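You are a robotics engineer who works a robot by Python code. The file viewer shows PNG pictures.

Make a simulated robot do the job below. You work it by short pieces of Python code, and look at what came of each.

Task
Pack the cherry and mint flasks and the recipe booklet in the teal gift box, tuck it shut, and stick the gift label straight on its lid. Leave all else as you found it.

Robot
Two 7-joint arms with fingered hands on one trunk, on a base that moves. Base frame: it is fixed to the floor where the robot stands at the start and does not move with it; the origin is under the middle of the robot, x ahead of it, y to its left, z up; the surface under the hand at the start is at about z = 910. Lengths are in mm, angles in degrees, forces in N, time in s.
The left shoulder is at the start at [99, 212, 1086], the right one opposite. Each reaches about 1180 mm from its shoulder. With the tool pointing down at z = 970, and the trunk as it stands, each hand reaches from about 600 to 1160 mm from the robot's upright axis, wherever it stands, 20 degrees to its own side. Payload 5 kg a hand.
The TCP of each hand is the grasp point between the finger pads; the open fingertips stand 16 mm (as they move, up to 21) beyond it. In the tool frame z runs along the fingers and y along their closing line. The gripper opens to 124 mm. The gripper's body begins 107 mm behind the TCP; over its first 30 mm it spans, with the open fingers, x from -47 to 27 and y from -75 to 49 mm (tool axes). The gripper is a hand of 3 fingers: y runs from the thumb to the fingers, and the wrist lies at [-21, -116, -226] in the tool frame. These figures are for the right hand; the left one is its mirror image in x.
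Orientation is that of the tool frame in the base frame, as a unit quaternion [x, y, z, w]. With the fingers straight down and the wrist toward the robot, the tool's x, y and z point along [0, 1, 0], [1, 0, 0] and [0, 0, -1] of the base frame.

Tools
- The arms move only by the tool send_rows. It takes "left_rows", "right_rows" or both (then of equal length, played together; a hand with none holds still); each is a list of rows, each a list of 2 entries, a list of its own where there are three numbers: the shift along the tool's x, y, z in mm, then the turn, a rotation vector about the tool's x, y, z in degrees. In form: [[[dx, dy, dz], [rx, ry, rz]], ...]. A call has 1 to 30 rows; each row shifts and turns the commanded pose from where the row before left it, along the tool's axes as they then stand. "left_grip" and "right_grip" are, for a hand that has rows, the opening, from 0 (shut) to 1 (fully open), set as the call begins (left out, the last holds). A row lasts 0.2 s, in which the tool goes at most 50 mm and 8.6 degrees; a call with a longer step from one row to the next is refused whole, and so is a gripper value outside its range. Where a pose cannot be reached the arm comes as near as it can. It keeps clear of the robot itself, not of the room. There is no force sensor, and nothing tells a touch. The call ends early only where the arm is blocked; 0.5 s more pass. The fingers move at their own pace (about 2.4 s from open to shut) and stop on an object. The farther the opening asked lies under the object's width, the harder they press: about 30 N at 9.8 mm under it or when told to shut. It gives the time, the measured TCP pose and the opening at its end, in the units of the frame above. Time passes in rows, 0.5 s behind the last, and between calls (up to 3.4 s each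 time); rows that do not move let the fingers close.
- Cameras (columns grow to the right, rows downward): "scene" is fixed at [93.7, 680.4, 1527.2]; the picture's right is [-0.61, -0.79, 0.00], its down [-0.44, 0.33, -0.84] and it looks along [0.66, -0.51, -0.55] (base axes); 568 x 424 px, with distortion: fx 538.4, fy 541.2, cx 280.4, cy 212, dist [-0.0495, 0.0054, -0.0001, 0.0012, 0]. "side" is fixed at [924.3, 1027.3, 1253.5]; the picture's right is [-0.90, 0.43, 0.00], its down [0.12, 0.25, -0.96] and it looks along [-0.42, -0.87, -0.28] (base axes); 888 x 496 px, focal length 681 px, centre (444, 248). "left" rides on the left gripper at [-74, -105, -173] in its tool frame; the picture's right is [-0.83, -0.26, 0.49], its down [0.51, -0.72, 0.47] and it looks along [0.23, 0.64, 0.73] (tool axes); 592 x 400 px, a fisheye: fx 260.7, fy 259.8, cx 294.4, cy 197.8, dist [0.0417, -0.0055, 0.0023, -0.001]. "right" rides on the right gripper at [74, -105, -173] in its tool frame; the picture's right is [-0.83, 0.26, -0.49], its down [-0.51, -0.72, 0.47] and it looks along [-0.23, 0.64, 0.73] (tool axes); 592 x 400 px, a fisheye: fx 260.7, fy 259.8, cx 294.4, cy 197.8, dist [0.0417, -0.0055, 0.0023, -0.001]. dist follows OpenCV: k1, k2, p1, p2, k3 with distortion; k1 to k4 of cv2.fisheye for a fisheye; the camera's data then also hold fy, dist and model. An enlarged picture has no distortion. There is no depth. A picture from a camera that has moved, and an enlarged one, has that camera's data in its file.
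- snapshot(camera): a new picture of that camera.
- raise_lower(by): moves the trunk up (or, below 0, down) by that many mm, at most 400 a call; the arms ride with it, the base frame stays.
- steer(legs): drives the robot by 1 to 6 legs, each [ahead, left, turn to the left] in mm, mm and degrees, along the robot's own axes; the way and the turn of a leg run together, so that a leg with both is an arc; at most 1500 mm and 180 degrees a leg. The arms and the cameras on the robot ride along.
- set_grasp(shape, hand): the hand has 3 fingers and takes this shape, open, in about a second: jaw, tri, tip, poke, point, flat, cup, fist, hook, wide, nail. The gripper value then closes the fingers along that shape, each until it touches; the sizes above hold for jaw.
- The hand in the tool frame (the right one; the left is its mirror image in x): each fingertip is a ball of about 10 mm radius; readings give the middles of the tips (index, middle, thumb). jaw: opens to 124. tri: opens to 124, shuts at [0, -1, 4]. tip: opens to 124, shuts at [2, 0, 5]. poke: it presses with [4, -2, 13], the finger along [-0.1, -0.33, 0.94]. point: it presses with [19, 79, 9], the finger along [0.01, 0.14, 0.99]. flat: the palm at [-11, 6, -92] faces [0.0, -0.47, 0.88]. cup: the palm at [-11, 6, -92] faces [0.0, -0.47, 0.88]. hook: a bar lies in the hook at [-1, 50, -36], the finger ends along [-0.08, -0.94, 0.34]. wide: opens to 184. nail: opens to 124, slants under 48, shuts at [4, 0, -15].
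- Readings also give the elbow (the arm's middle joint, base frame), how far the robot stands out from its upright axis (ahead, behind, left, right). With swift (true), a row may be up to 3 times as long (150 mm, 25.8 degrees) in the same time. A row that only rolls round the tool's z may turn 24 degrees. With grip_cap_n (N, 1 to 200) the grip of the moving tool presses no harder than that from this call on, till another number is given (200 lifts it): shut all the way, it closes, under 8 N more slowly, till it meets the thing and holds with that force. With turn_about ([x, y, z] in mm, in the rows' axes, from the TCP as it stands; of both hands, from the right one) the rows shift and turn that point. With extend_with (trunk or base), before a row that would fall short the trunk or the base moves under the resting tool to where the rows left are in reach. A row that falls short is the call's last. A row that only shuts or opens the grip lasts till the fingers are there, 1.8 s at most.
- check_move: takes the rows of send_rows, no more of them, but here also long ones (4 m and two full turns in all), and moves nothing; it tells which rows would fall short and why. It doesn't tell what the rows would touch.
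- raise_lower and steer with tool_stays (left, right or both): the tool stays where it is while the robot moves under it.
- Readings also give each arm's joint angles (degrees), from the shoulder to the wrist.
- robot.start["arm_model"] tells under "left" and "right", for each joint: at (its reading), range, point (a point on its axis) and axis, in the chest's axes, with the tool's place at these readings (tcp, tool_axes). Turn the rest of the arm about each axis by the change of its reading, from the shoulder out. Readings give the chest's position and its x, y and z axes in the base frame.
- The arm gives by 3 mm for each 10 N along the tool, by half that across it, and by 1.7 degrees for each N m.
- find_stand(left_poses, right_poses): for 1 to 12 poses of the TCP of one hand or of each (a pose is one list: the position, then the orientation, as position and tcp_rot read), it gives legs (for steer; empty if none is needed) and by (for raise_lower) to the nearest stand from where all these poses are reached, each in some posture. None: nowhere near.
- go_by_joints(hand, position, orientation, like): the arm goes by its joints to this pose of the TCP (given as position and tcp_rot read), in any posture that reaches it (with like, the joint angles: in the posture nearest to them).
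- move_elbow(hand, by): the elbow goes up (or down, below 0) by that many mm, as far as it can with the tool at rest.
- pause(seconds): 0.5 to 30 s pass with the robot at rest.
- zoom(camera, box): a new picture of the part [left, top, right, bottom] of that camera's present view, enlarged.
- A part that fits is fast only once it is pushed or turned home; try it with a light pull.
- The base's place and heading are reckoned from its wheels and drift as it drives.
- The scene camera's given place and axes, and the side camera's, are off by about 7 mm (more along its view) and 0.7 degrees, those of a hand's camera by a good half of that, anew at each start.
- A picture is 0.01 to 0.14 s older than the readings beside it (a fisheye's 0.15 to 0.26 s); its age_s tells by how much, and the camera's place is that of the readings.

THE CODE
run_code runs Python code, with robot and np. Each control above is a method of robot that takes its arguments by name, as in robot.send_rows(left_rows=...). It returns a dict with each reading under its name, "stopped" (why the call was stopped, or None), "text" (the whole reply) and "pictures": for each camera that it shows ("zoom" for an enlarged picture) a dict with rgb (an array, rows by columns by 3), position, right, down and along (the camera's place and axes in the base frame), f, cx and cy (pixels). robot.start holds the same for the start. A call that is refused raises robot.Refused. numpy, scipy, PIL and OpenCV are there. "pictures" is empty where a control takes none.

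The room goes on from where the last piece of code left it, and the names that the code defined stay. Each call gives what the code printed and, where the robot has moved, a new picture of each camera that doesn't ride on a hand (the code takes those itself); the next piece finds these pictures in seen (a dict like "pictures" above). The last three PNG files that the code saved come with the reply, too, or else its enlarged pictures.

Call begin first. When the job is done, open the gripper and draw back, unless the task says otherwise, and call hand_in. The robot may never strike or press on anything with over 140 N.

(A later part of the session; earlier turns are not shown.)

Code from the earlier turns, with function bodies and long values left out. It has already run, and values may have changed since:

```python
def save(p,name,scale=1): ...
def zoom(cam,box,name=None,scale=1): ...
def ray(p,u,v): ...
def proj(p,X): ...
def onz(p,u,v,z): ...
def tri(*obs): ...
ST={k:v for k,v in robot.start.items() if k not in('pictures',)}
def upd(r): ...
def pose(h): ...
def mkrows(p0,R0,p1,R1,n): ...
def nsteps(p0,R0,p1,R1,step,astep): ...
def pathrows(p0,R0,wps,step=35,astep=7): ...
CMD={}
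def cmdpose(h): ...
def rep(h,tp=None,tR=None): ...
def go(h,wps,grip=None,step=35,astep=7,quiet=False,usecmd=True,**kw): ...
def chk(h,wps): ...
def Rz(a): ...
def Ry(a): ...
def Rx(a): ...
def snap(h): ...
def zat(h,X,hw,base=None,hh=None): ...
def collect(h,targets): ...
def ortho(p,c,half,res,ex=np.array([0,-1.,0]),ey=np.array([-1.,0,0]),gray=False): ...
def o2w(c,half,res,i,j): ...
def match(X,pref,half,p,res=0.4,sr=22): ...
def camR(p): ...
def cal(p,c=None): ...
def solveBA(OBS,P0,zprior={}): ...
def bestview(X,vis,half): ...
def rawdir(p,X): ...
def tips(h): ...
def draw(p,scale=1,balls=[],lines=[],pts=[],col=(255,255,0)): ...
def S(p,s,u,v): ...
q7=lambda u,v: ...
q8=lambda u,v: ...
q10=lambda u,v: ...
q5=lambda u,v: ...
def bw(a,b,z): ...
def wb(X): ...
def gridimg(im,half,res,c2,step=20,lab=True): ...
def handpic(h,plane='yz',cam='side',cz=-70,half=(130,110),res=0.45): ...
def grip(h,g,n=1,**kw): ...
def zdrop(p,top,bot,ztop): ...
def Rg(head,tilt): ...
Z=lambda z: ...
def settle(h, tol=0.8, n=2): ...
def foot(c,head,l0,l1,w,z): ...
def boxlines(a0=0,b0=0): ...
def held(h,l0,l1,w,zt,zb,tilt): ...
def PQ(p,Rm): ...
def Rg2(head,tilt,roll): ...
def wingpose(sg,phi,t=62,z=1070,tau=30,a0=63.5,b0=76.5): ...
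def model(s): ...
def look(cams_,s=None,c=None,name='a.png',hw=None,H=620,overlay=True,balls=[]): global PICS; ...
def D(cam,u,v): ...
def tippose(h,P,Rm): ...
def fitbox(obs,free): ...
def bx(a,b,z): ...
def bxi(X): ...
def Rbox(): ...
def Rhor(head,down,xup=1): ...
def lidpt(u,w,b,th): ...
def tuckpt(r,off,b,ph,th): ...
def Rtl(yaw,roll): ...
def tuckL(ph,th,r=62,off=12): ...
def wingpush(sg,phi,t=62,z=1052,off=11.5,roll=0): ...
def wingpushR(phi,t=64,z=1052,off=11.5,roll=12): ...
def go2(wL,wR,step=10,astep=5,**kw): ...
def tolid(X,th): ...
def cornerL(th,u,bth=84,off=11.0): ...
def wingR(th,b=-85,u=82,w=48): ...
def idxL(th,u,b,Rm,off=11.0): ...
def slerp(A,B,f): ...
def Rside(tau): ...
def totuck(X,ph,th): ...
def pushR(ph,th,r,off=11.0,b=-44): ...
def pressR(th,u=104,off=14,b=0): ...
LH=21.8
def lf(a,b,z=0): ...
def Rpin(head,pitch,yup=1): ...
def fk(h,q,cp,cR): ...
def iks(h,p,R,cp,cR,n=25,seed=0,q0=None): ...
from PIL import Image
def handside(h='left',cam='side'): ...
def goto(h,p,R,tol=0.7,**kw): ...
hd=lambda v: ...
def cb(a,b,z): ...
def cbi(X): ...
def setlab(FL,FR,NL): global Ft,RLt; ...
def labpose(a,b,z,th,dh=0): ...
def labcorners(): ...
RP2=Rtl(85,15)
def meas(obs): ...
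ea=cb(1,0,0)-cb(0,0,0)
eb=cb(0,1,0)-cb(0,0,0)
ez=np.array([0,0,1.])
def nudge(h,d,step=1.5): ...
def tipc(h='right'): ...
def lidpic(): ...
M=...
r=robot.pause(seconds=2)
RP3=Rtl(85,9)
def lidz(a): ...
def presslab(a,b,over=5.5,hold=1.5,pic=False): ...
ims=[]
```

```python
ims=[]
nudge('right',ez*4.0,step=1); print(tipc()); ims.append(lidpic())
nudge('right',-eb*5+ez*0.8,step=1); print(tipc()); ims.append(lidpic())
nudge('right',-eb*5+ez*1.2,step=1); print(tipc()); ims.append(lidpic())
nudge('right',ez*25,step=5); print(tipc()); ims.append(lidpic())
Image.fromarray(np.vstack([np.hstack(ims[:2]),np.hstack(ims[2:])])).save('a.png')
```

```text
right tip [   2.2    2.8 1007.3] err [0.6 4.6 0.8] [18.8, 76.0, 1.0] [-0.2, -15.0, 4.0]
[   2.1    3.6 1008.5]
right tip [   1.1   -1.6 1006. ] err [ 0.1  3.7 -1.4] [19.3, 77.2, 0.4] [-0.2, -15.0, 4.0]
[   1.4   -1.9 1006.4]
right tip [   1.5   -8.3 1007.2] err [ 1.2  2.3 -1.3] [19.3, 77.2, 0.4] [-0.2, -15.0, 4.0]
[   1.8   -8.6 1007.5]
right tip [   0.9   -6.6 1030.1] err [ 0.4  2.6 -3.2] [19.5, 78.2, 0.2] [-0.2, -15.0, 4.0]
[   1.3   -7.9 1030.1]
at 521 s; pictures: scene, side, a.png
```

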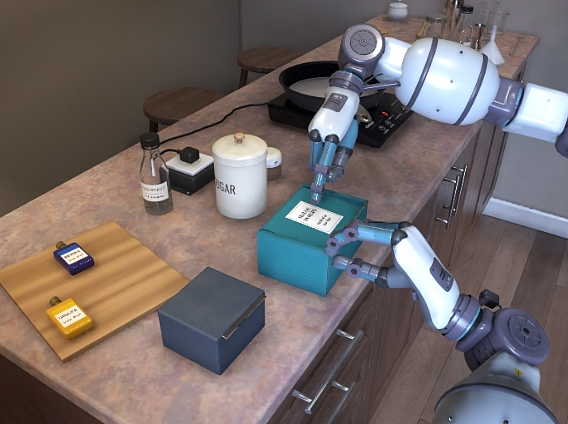

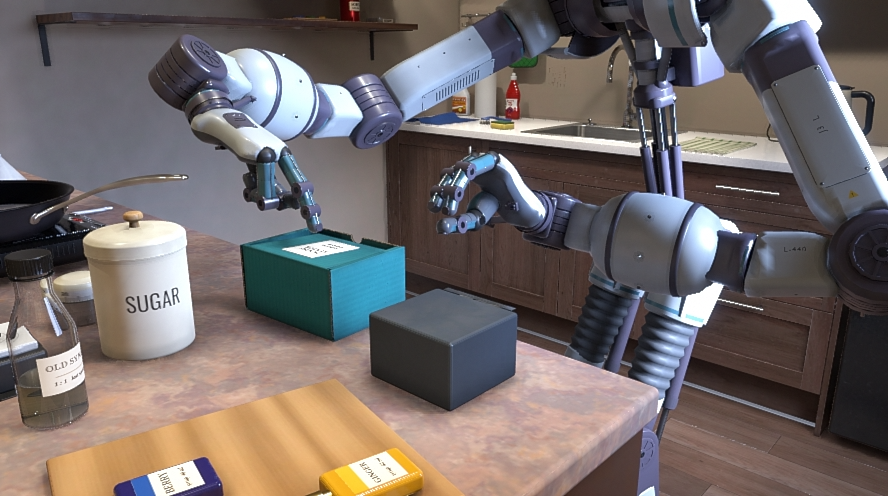

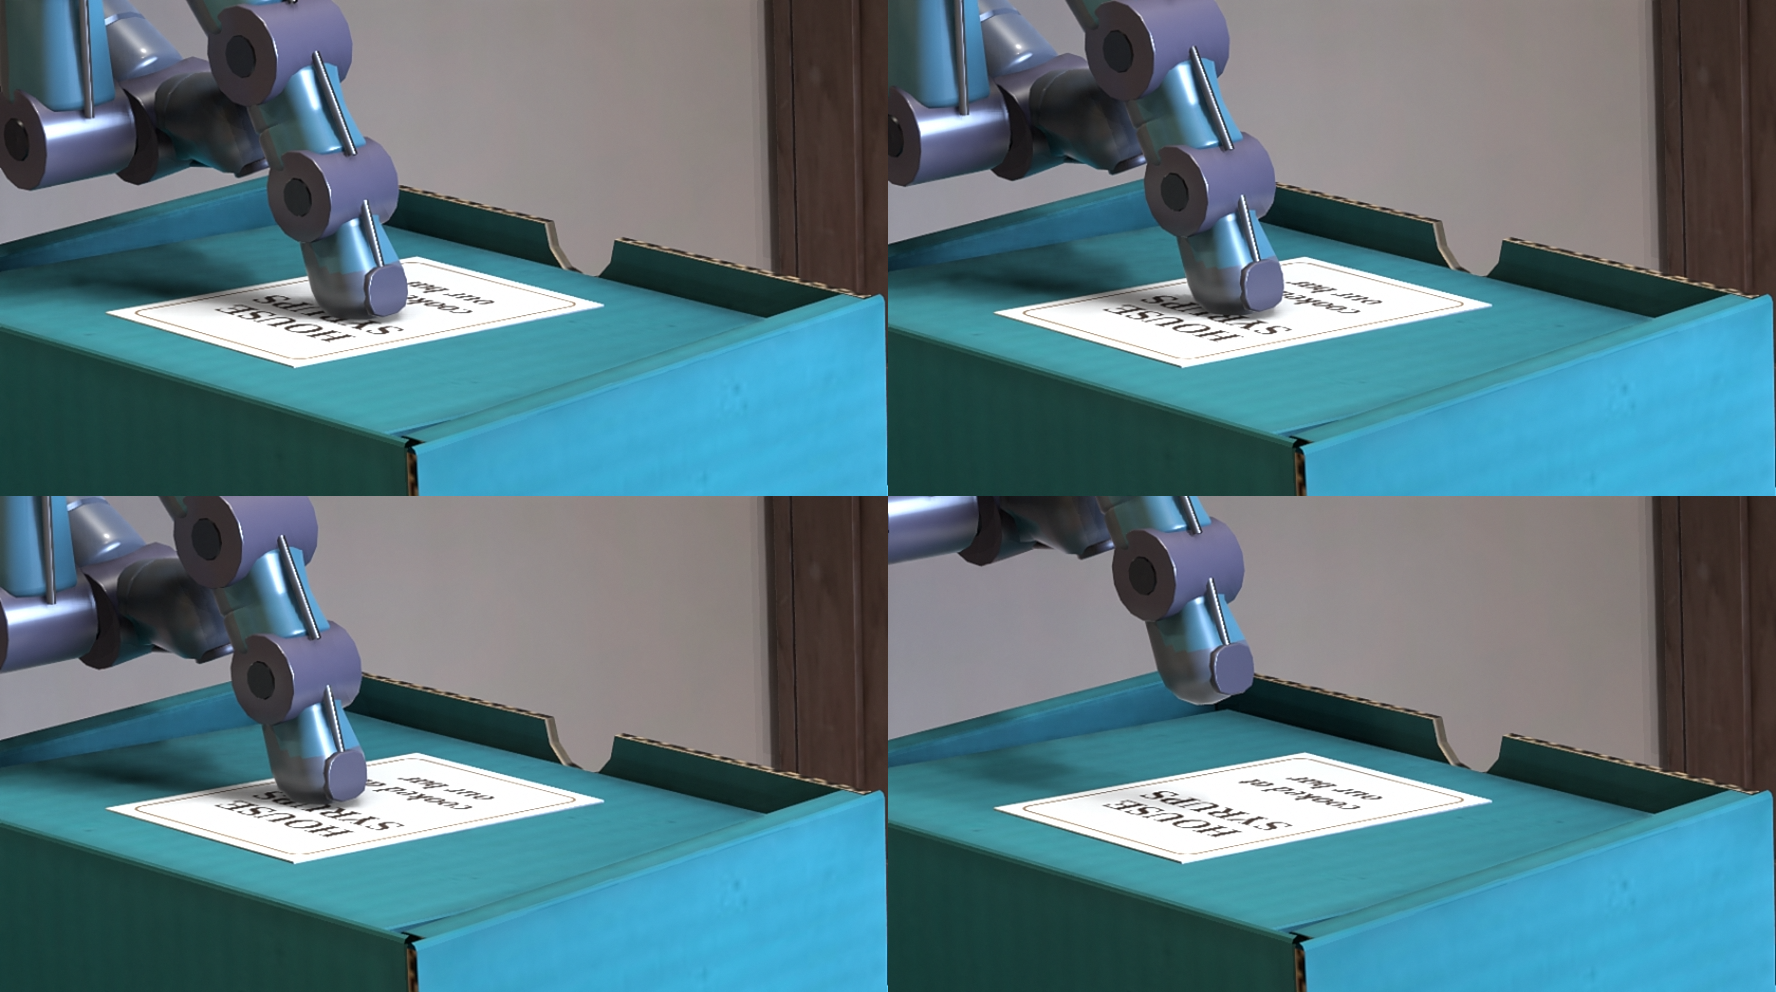

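```python
CMD.clear()
p,R=pose('right')
W=[(p+np.array([0,-20,120.]),R),(p+np.array([-60,-220,200.]),Rz(-30)@R)]
t=chk('right',W)
if 'every row' in t['text']: go('right',W,step=30,astep=5)
p,R=pose('left')
W=[(p+np.array([-20,60,15.]),R),(np.array([480,420,1075.]),Rpin(LH,8))]
t=chk('left',W)
if 'every row' in t['text']: go('left',W,step=25,astep=4)
```

```text
every row is in reach
right fingertips at the last pose, as now bent (base frame): [[668.0, -50.0, 1230.0], [685.0, -151.0, 1284.0], [657.0, -94.0, 1256.0]]
right p=[ 675.8 -131.1 1218.7] w=0.0 j=[ 73.   40.  -36.   99.3  95.8 -85.5 -31.2] elb=[ 369.3 -503.8 1186.3] err=[ 3.7 -3.   1. ] aerr=[ 0.2  0.2 -0.1]
every row is in reach
left fingertips at the last pose, as now bent (base frame): [[491.0, 414.0, 1088.0], [483.0, 438.0, 1088.0], [484.0, 421.0, 1060.0]]
left p=[ 480.8  420.7 1074.2] w=9.4 j=[  0.7  74.9 -40.8 131.1 -82.1 -93.  117. ] elb=[  21.9  665.6 1201. ] err=[ 0.8  0.7 -0.8] aerr=[ 0.2 -0.1 -0.5]
at 527 s; pictures: scene, side
```

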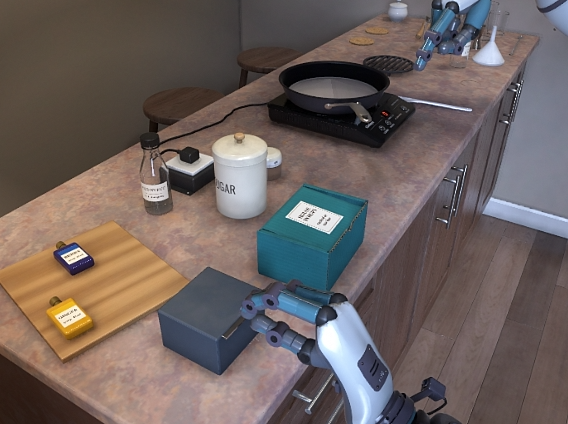

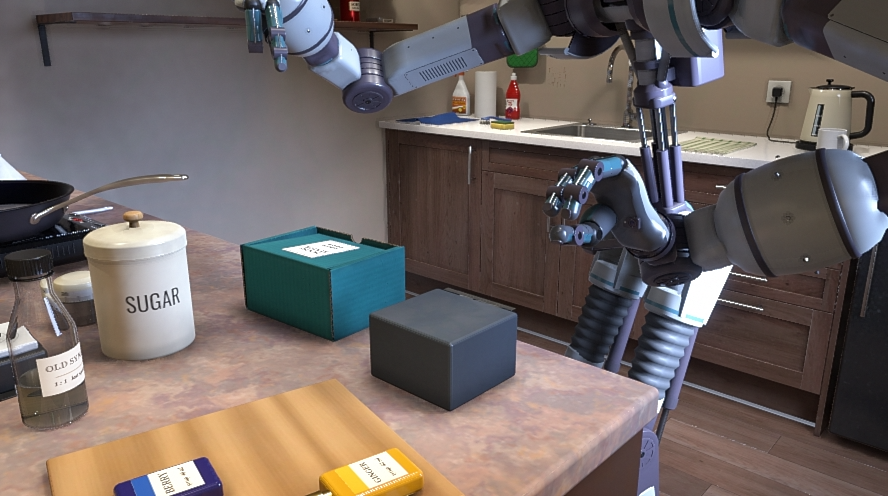

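```python
W=[(np.array([520,560,1130.]),Rpin(30,15)),(np.array([520,700,1200.]),Rpin(40,25))]
t=chk('left',W)
if 'every row' in t['text']: go('left',W,step=28,astep=4)
grip('left',1.0,n=10,grip_cap_n=200)
r=robot.set_grasp(shape='jaw',hand='right'); upd(r); CMD.clear()
r=robot.pause(seconds=5); upd(r); print(r['left_grip_width'],r['right_grip_width'],r['left_position'],r['right_position'])
s0=robot.start['pictures']
s1={c:snap(c) for c in ['scene','side']}
a=np.hstack([s0['scene']['rgb'],s1['scene']['rgb']]); Image.fromarray(a).resize((a.shape[1]*3//2,a.shape[0]*3//2),Image.LANCZOS).save('a.png')
Image.fromarray(np.hstack([s0['side']['rgb'],s1['side']['rgb']])).save('b.png')
ps=zat('scene',cb(0,0,997),75)
im=ortho(ps,cb(0,0,997),110,0.3,ex=-eb,ey=-(ea+ez*0.0765))[0]
im=np.ascontiguousarray(np.clip(im,0,255).astype(np.uint8))
Image.fromarray(im).save('c.png')
```

```text
every row is in reach
left fingertips at the last pose, as now bent (base frame): [[535.0, 700.0, 1212.0], [520.0, 719.0, 1211.0], [520.0, 699.0, 1185.0]]
left p=[ 520.6  697.7 1201. ] w=9.4 j=[ 11.3 116.7 -44.6 127.7 -28.  -87.3 145.1] elb=[  62.3  650.9 1544.9] err=[ 0.6 -2.3  1. ] aerr=[0.1 0.  0.1]
left w 117.7 [[-8.2, 68.4, 5.2], [16.3, 72.4, 5.2], [0.0, -72.4, 2.1]] None
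117.7 118.2 [520.7, 697.8, 1201.2] [676.4, -128.4, 1218.7]
at 544 s; pictures: scene, side, a.png, b.png, c.png
```

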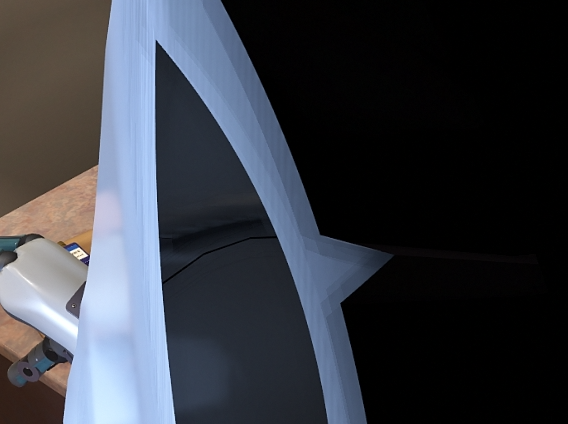

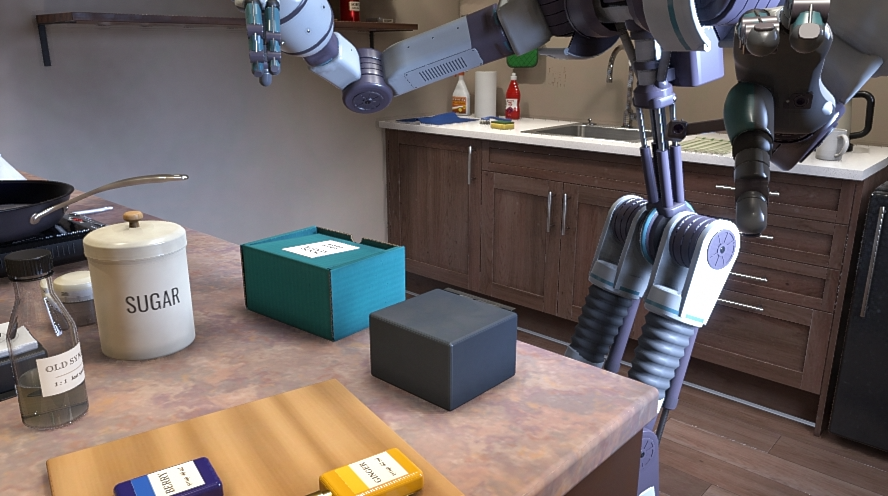

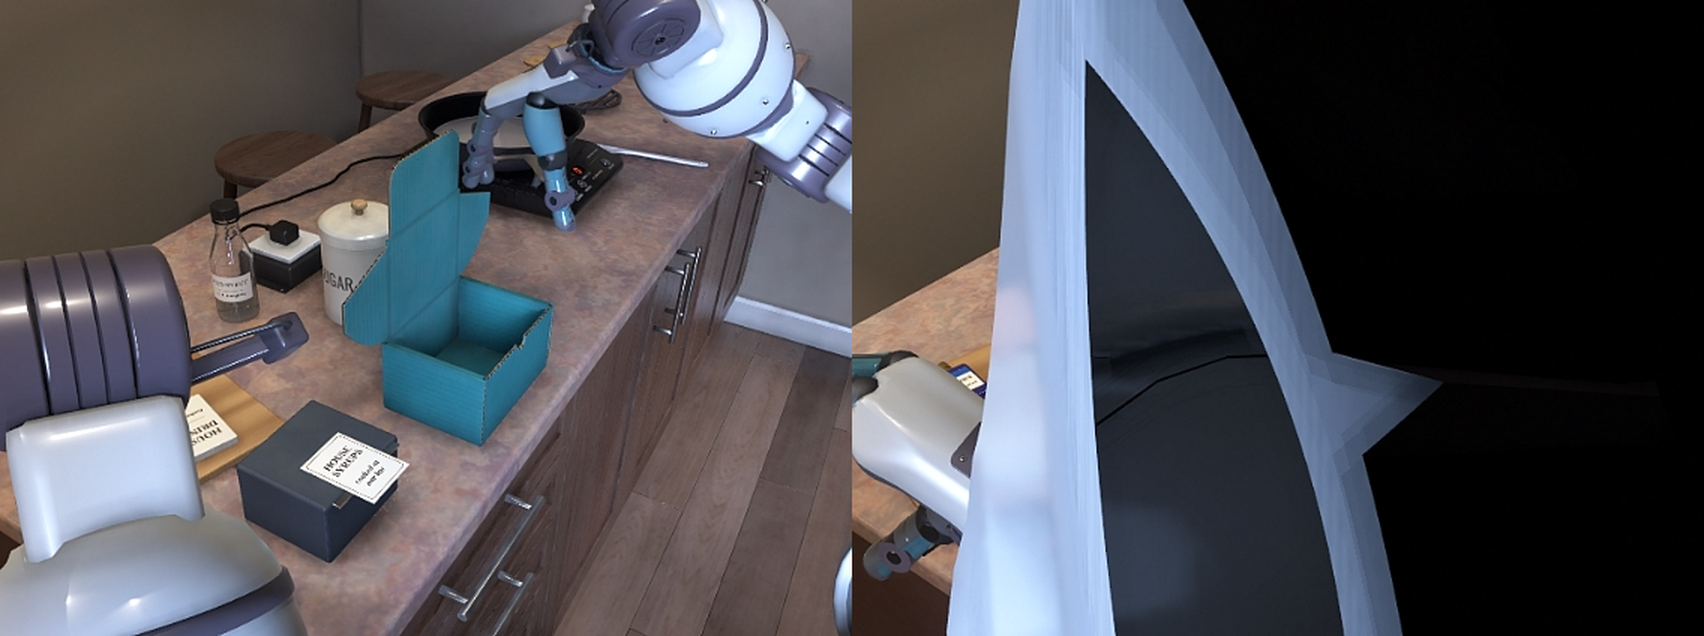

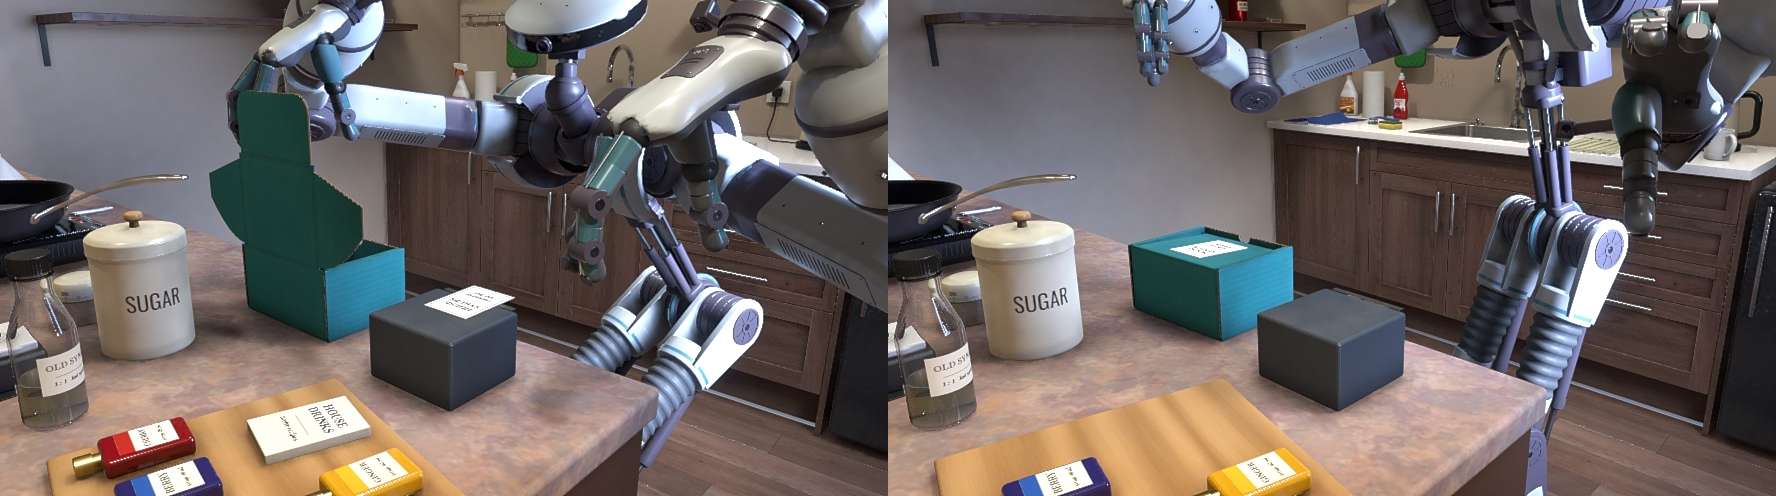

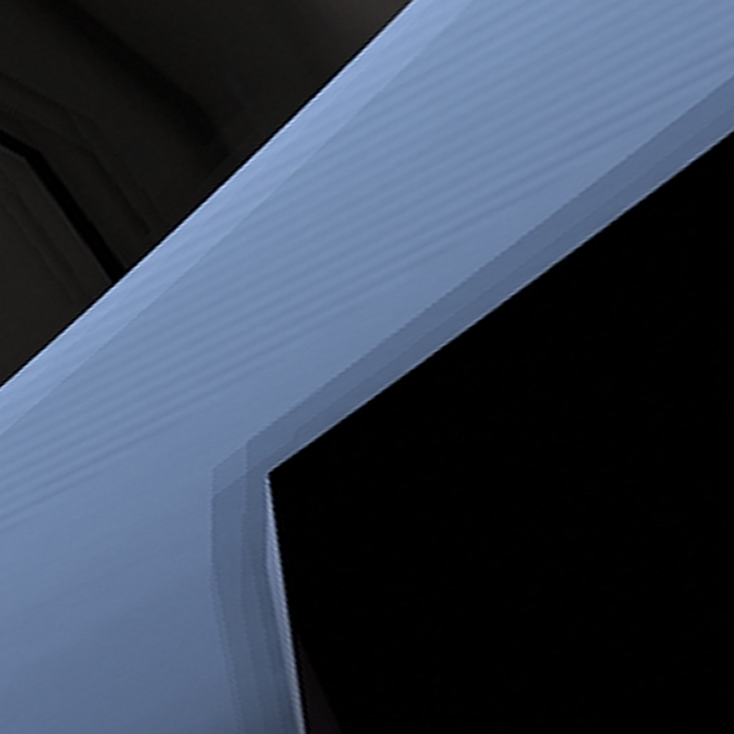

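```python
r=robot.move_elbow(hand='left',by=-350); upd(r); print(r['stopped'],r['left_elbow'],r['left_position'],r['left_joint angles'])
s1={c:snap(c) for c in ['scene','side']}
a=np.hstack([s0['scene']['rgb'],s1['scene']['rgb']]); Image.fromarray(a).resize((a.shape[1]*3//2,a.shape[0]*3//2),Image.LANCZOS).save('a.png')
ps=zat('scene',cb(0,0,997),75)
im=ortho(ps,cb(0,0,997),110,0.3,ex=-eb,ey=-(ea+ez*0.0765))[0]
im=np.ascontiguousarray(np.clip(im,0,255).astype(np.uint8))
Image.fromarray(im).save('c.png')
look(['side','scene'],c=cb(0,0,970),hw=135,overlay=False,name='b.png',H=700)
```

```text
None [-119.2, 638.9, 1200.8] [520.9, 697.7, 1200.9] [141.5, 118.8, -138.3, 127.5, -36.3, -57.1, 97.6]
at 555 s; pictures: scene, side, a.png, c.png, b.png
```

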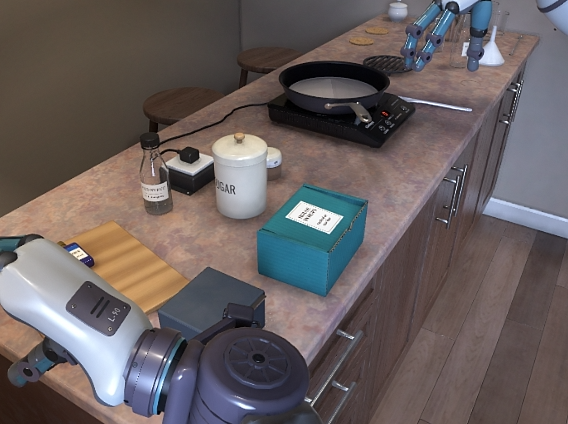

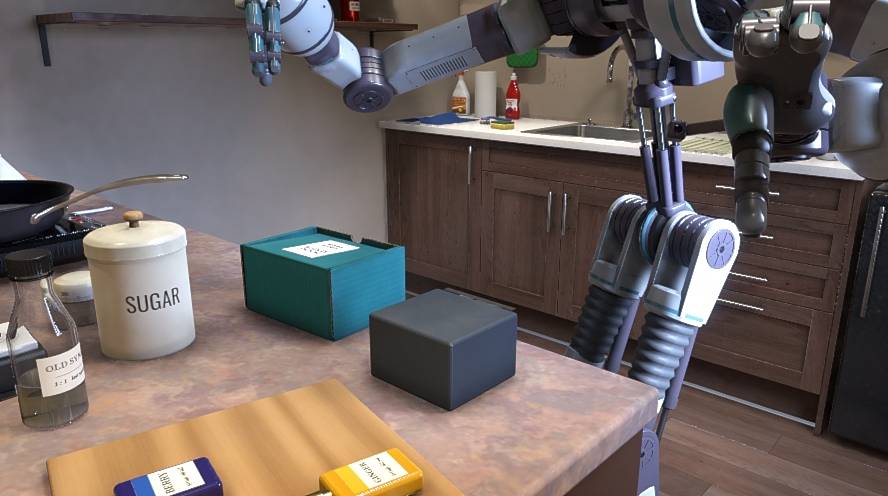

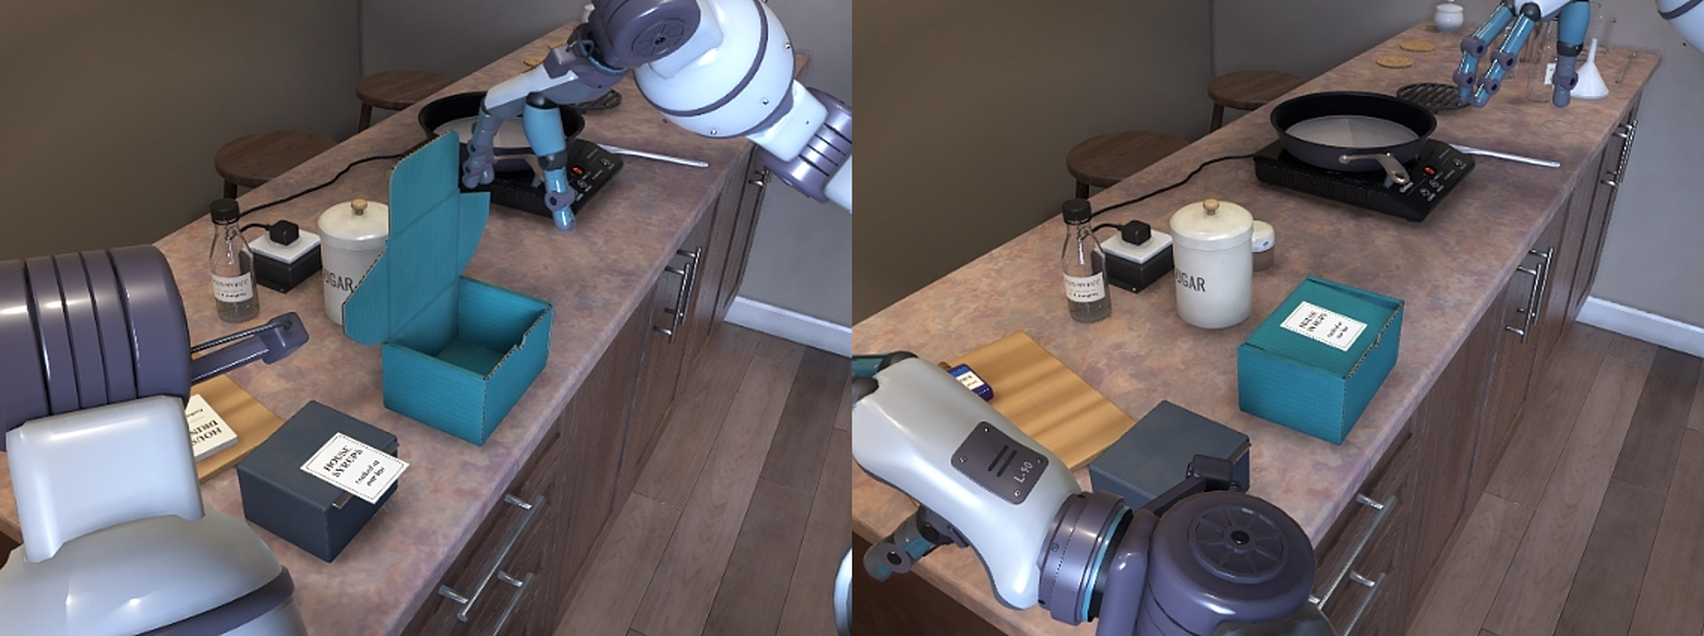

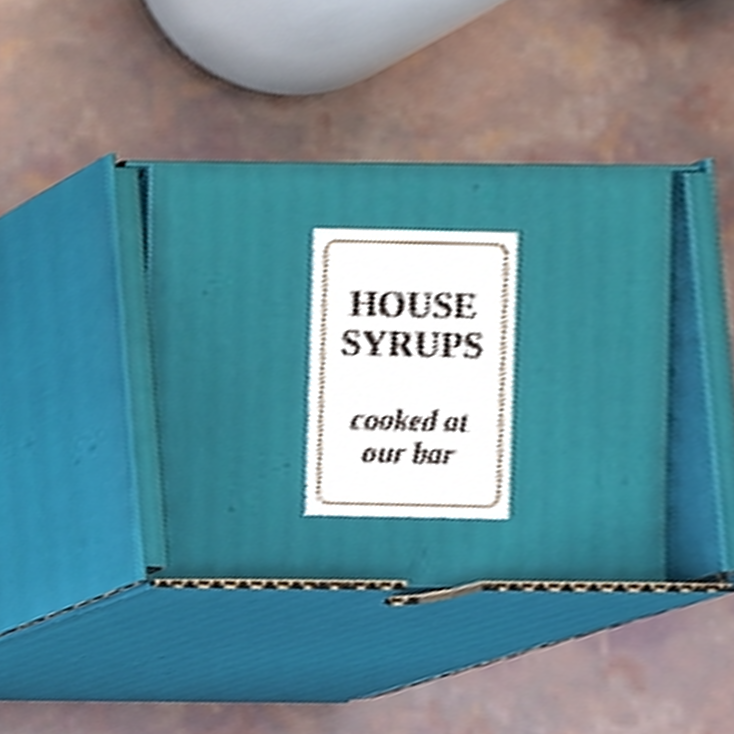

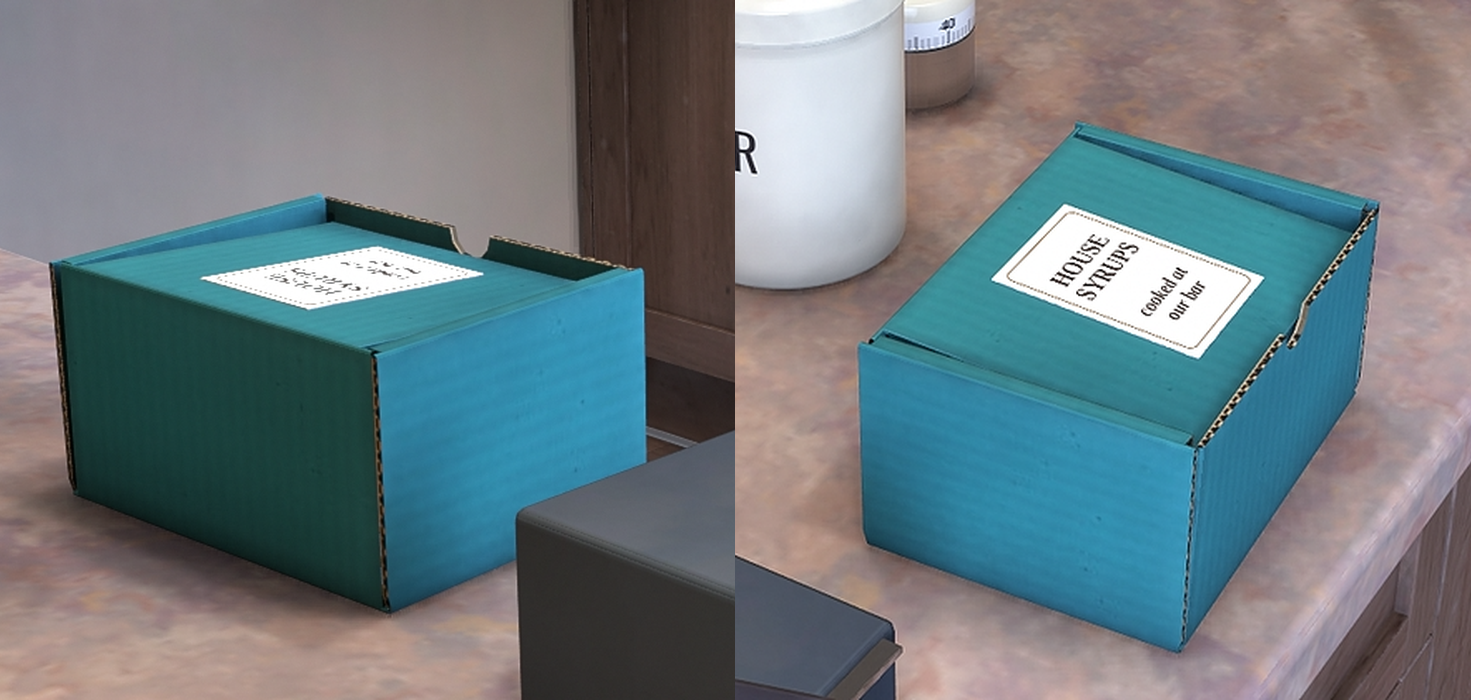

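Request:
hand_in()

```text
Handed in.
```

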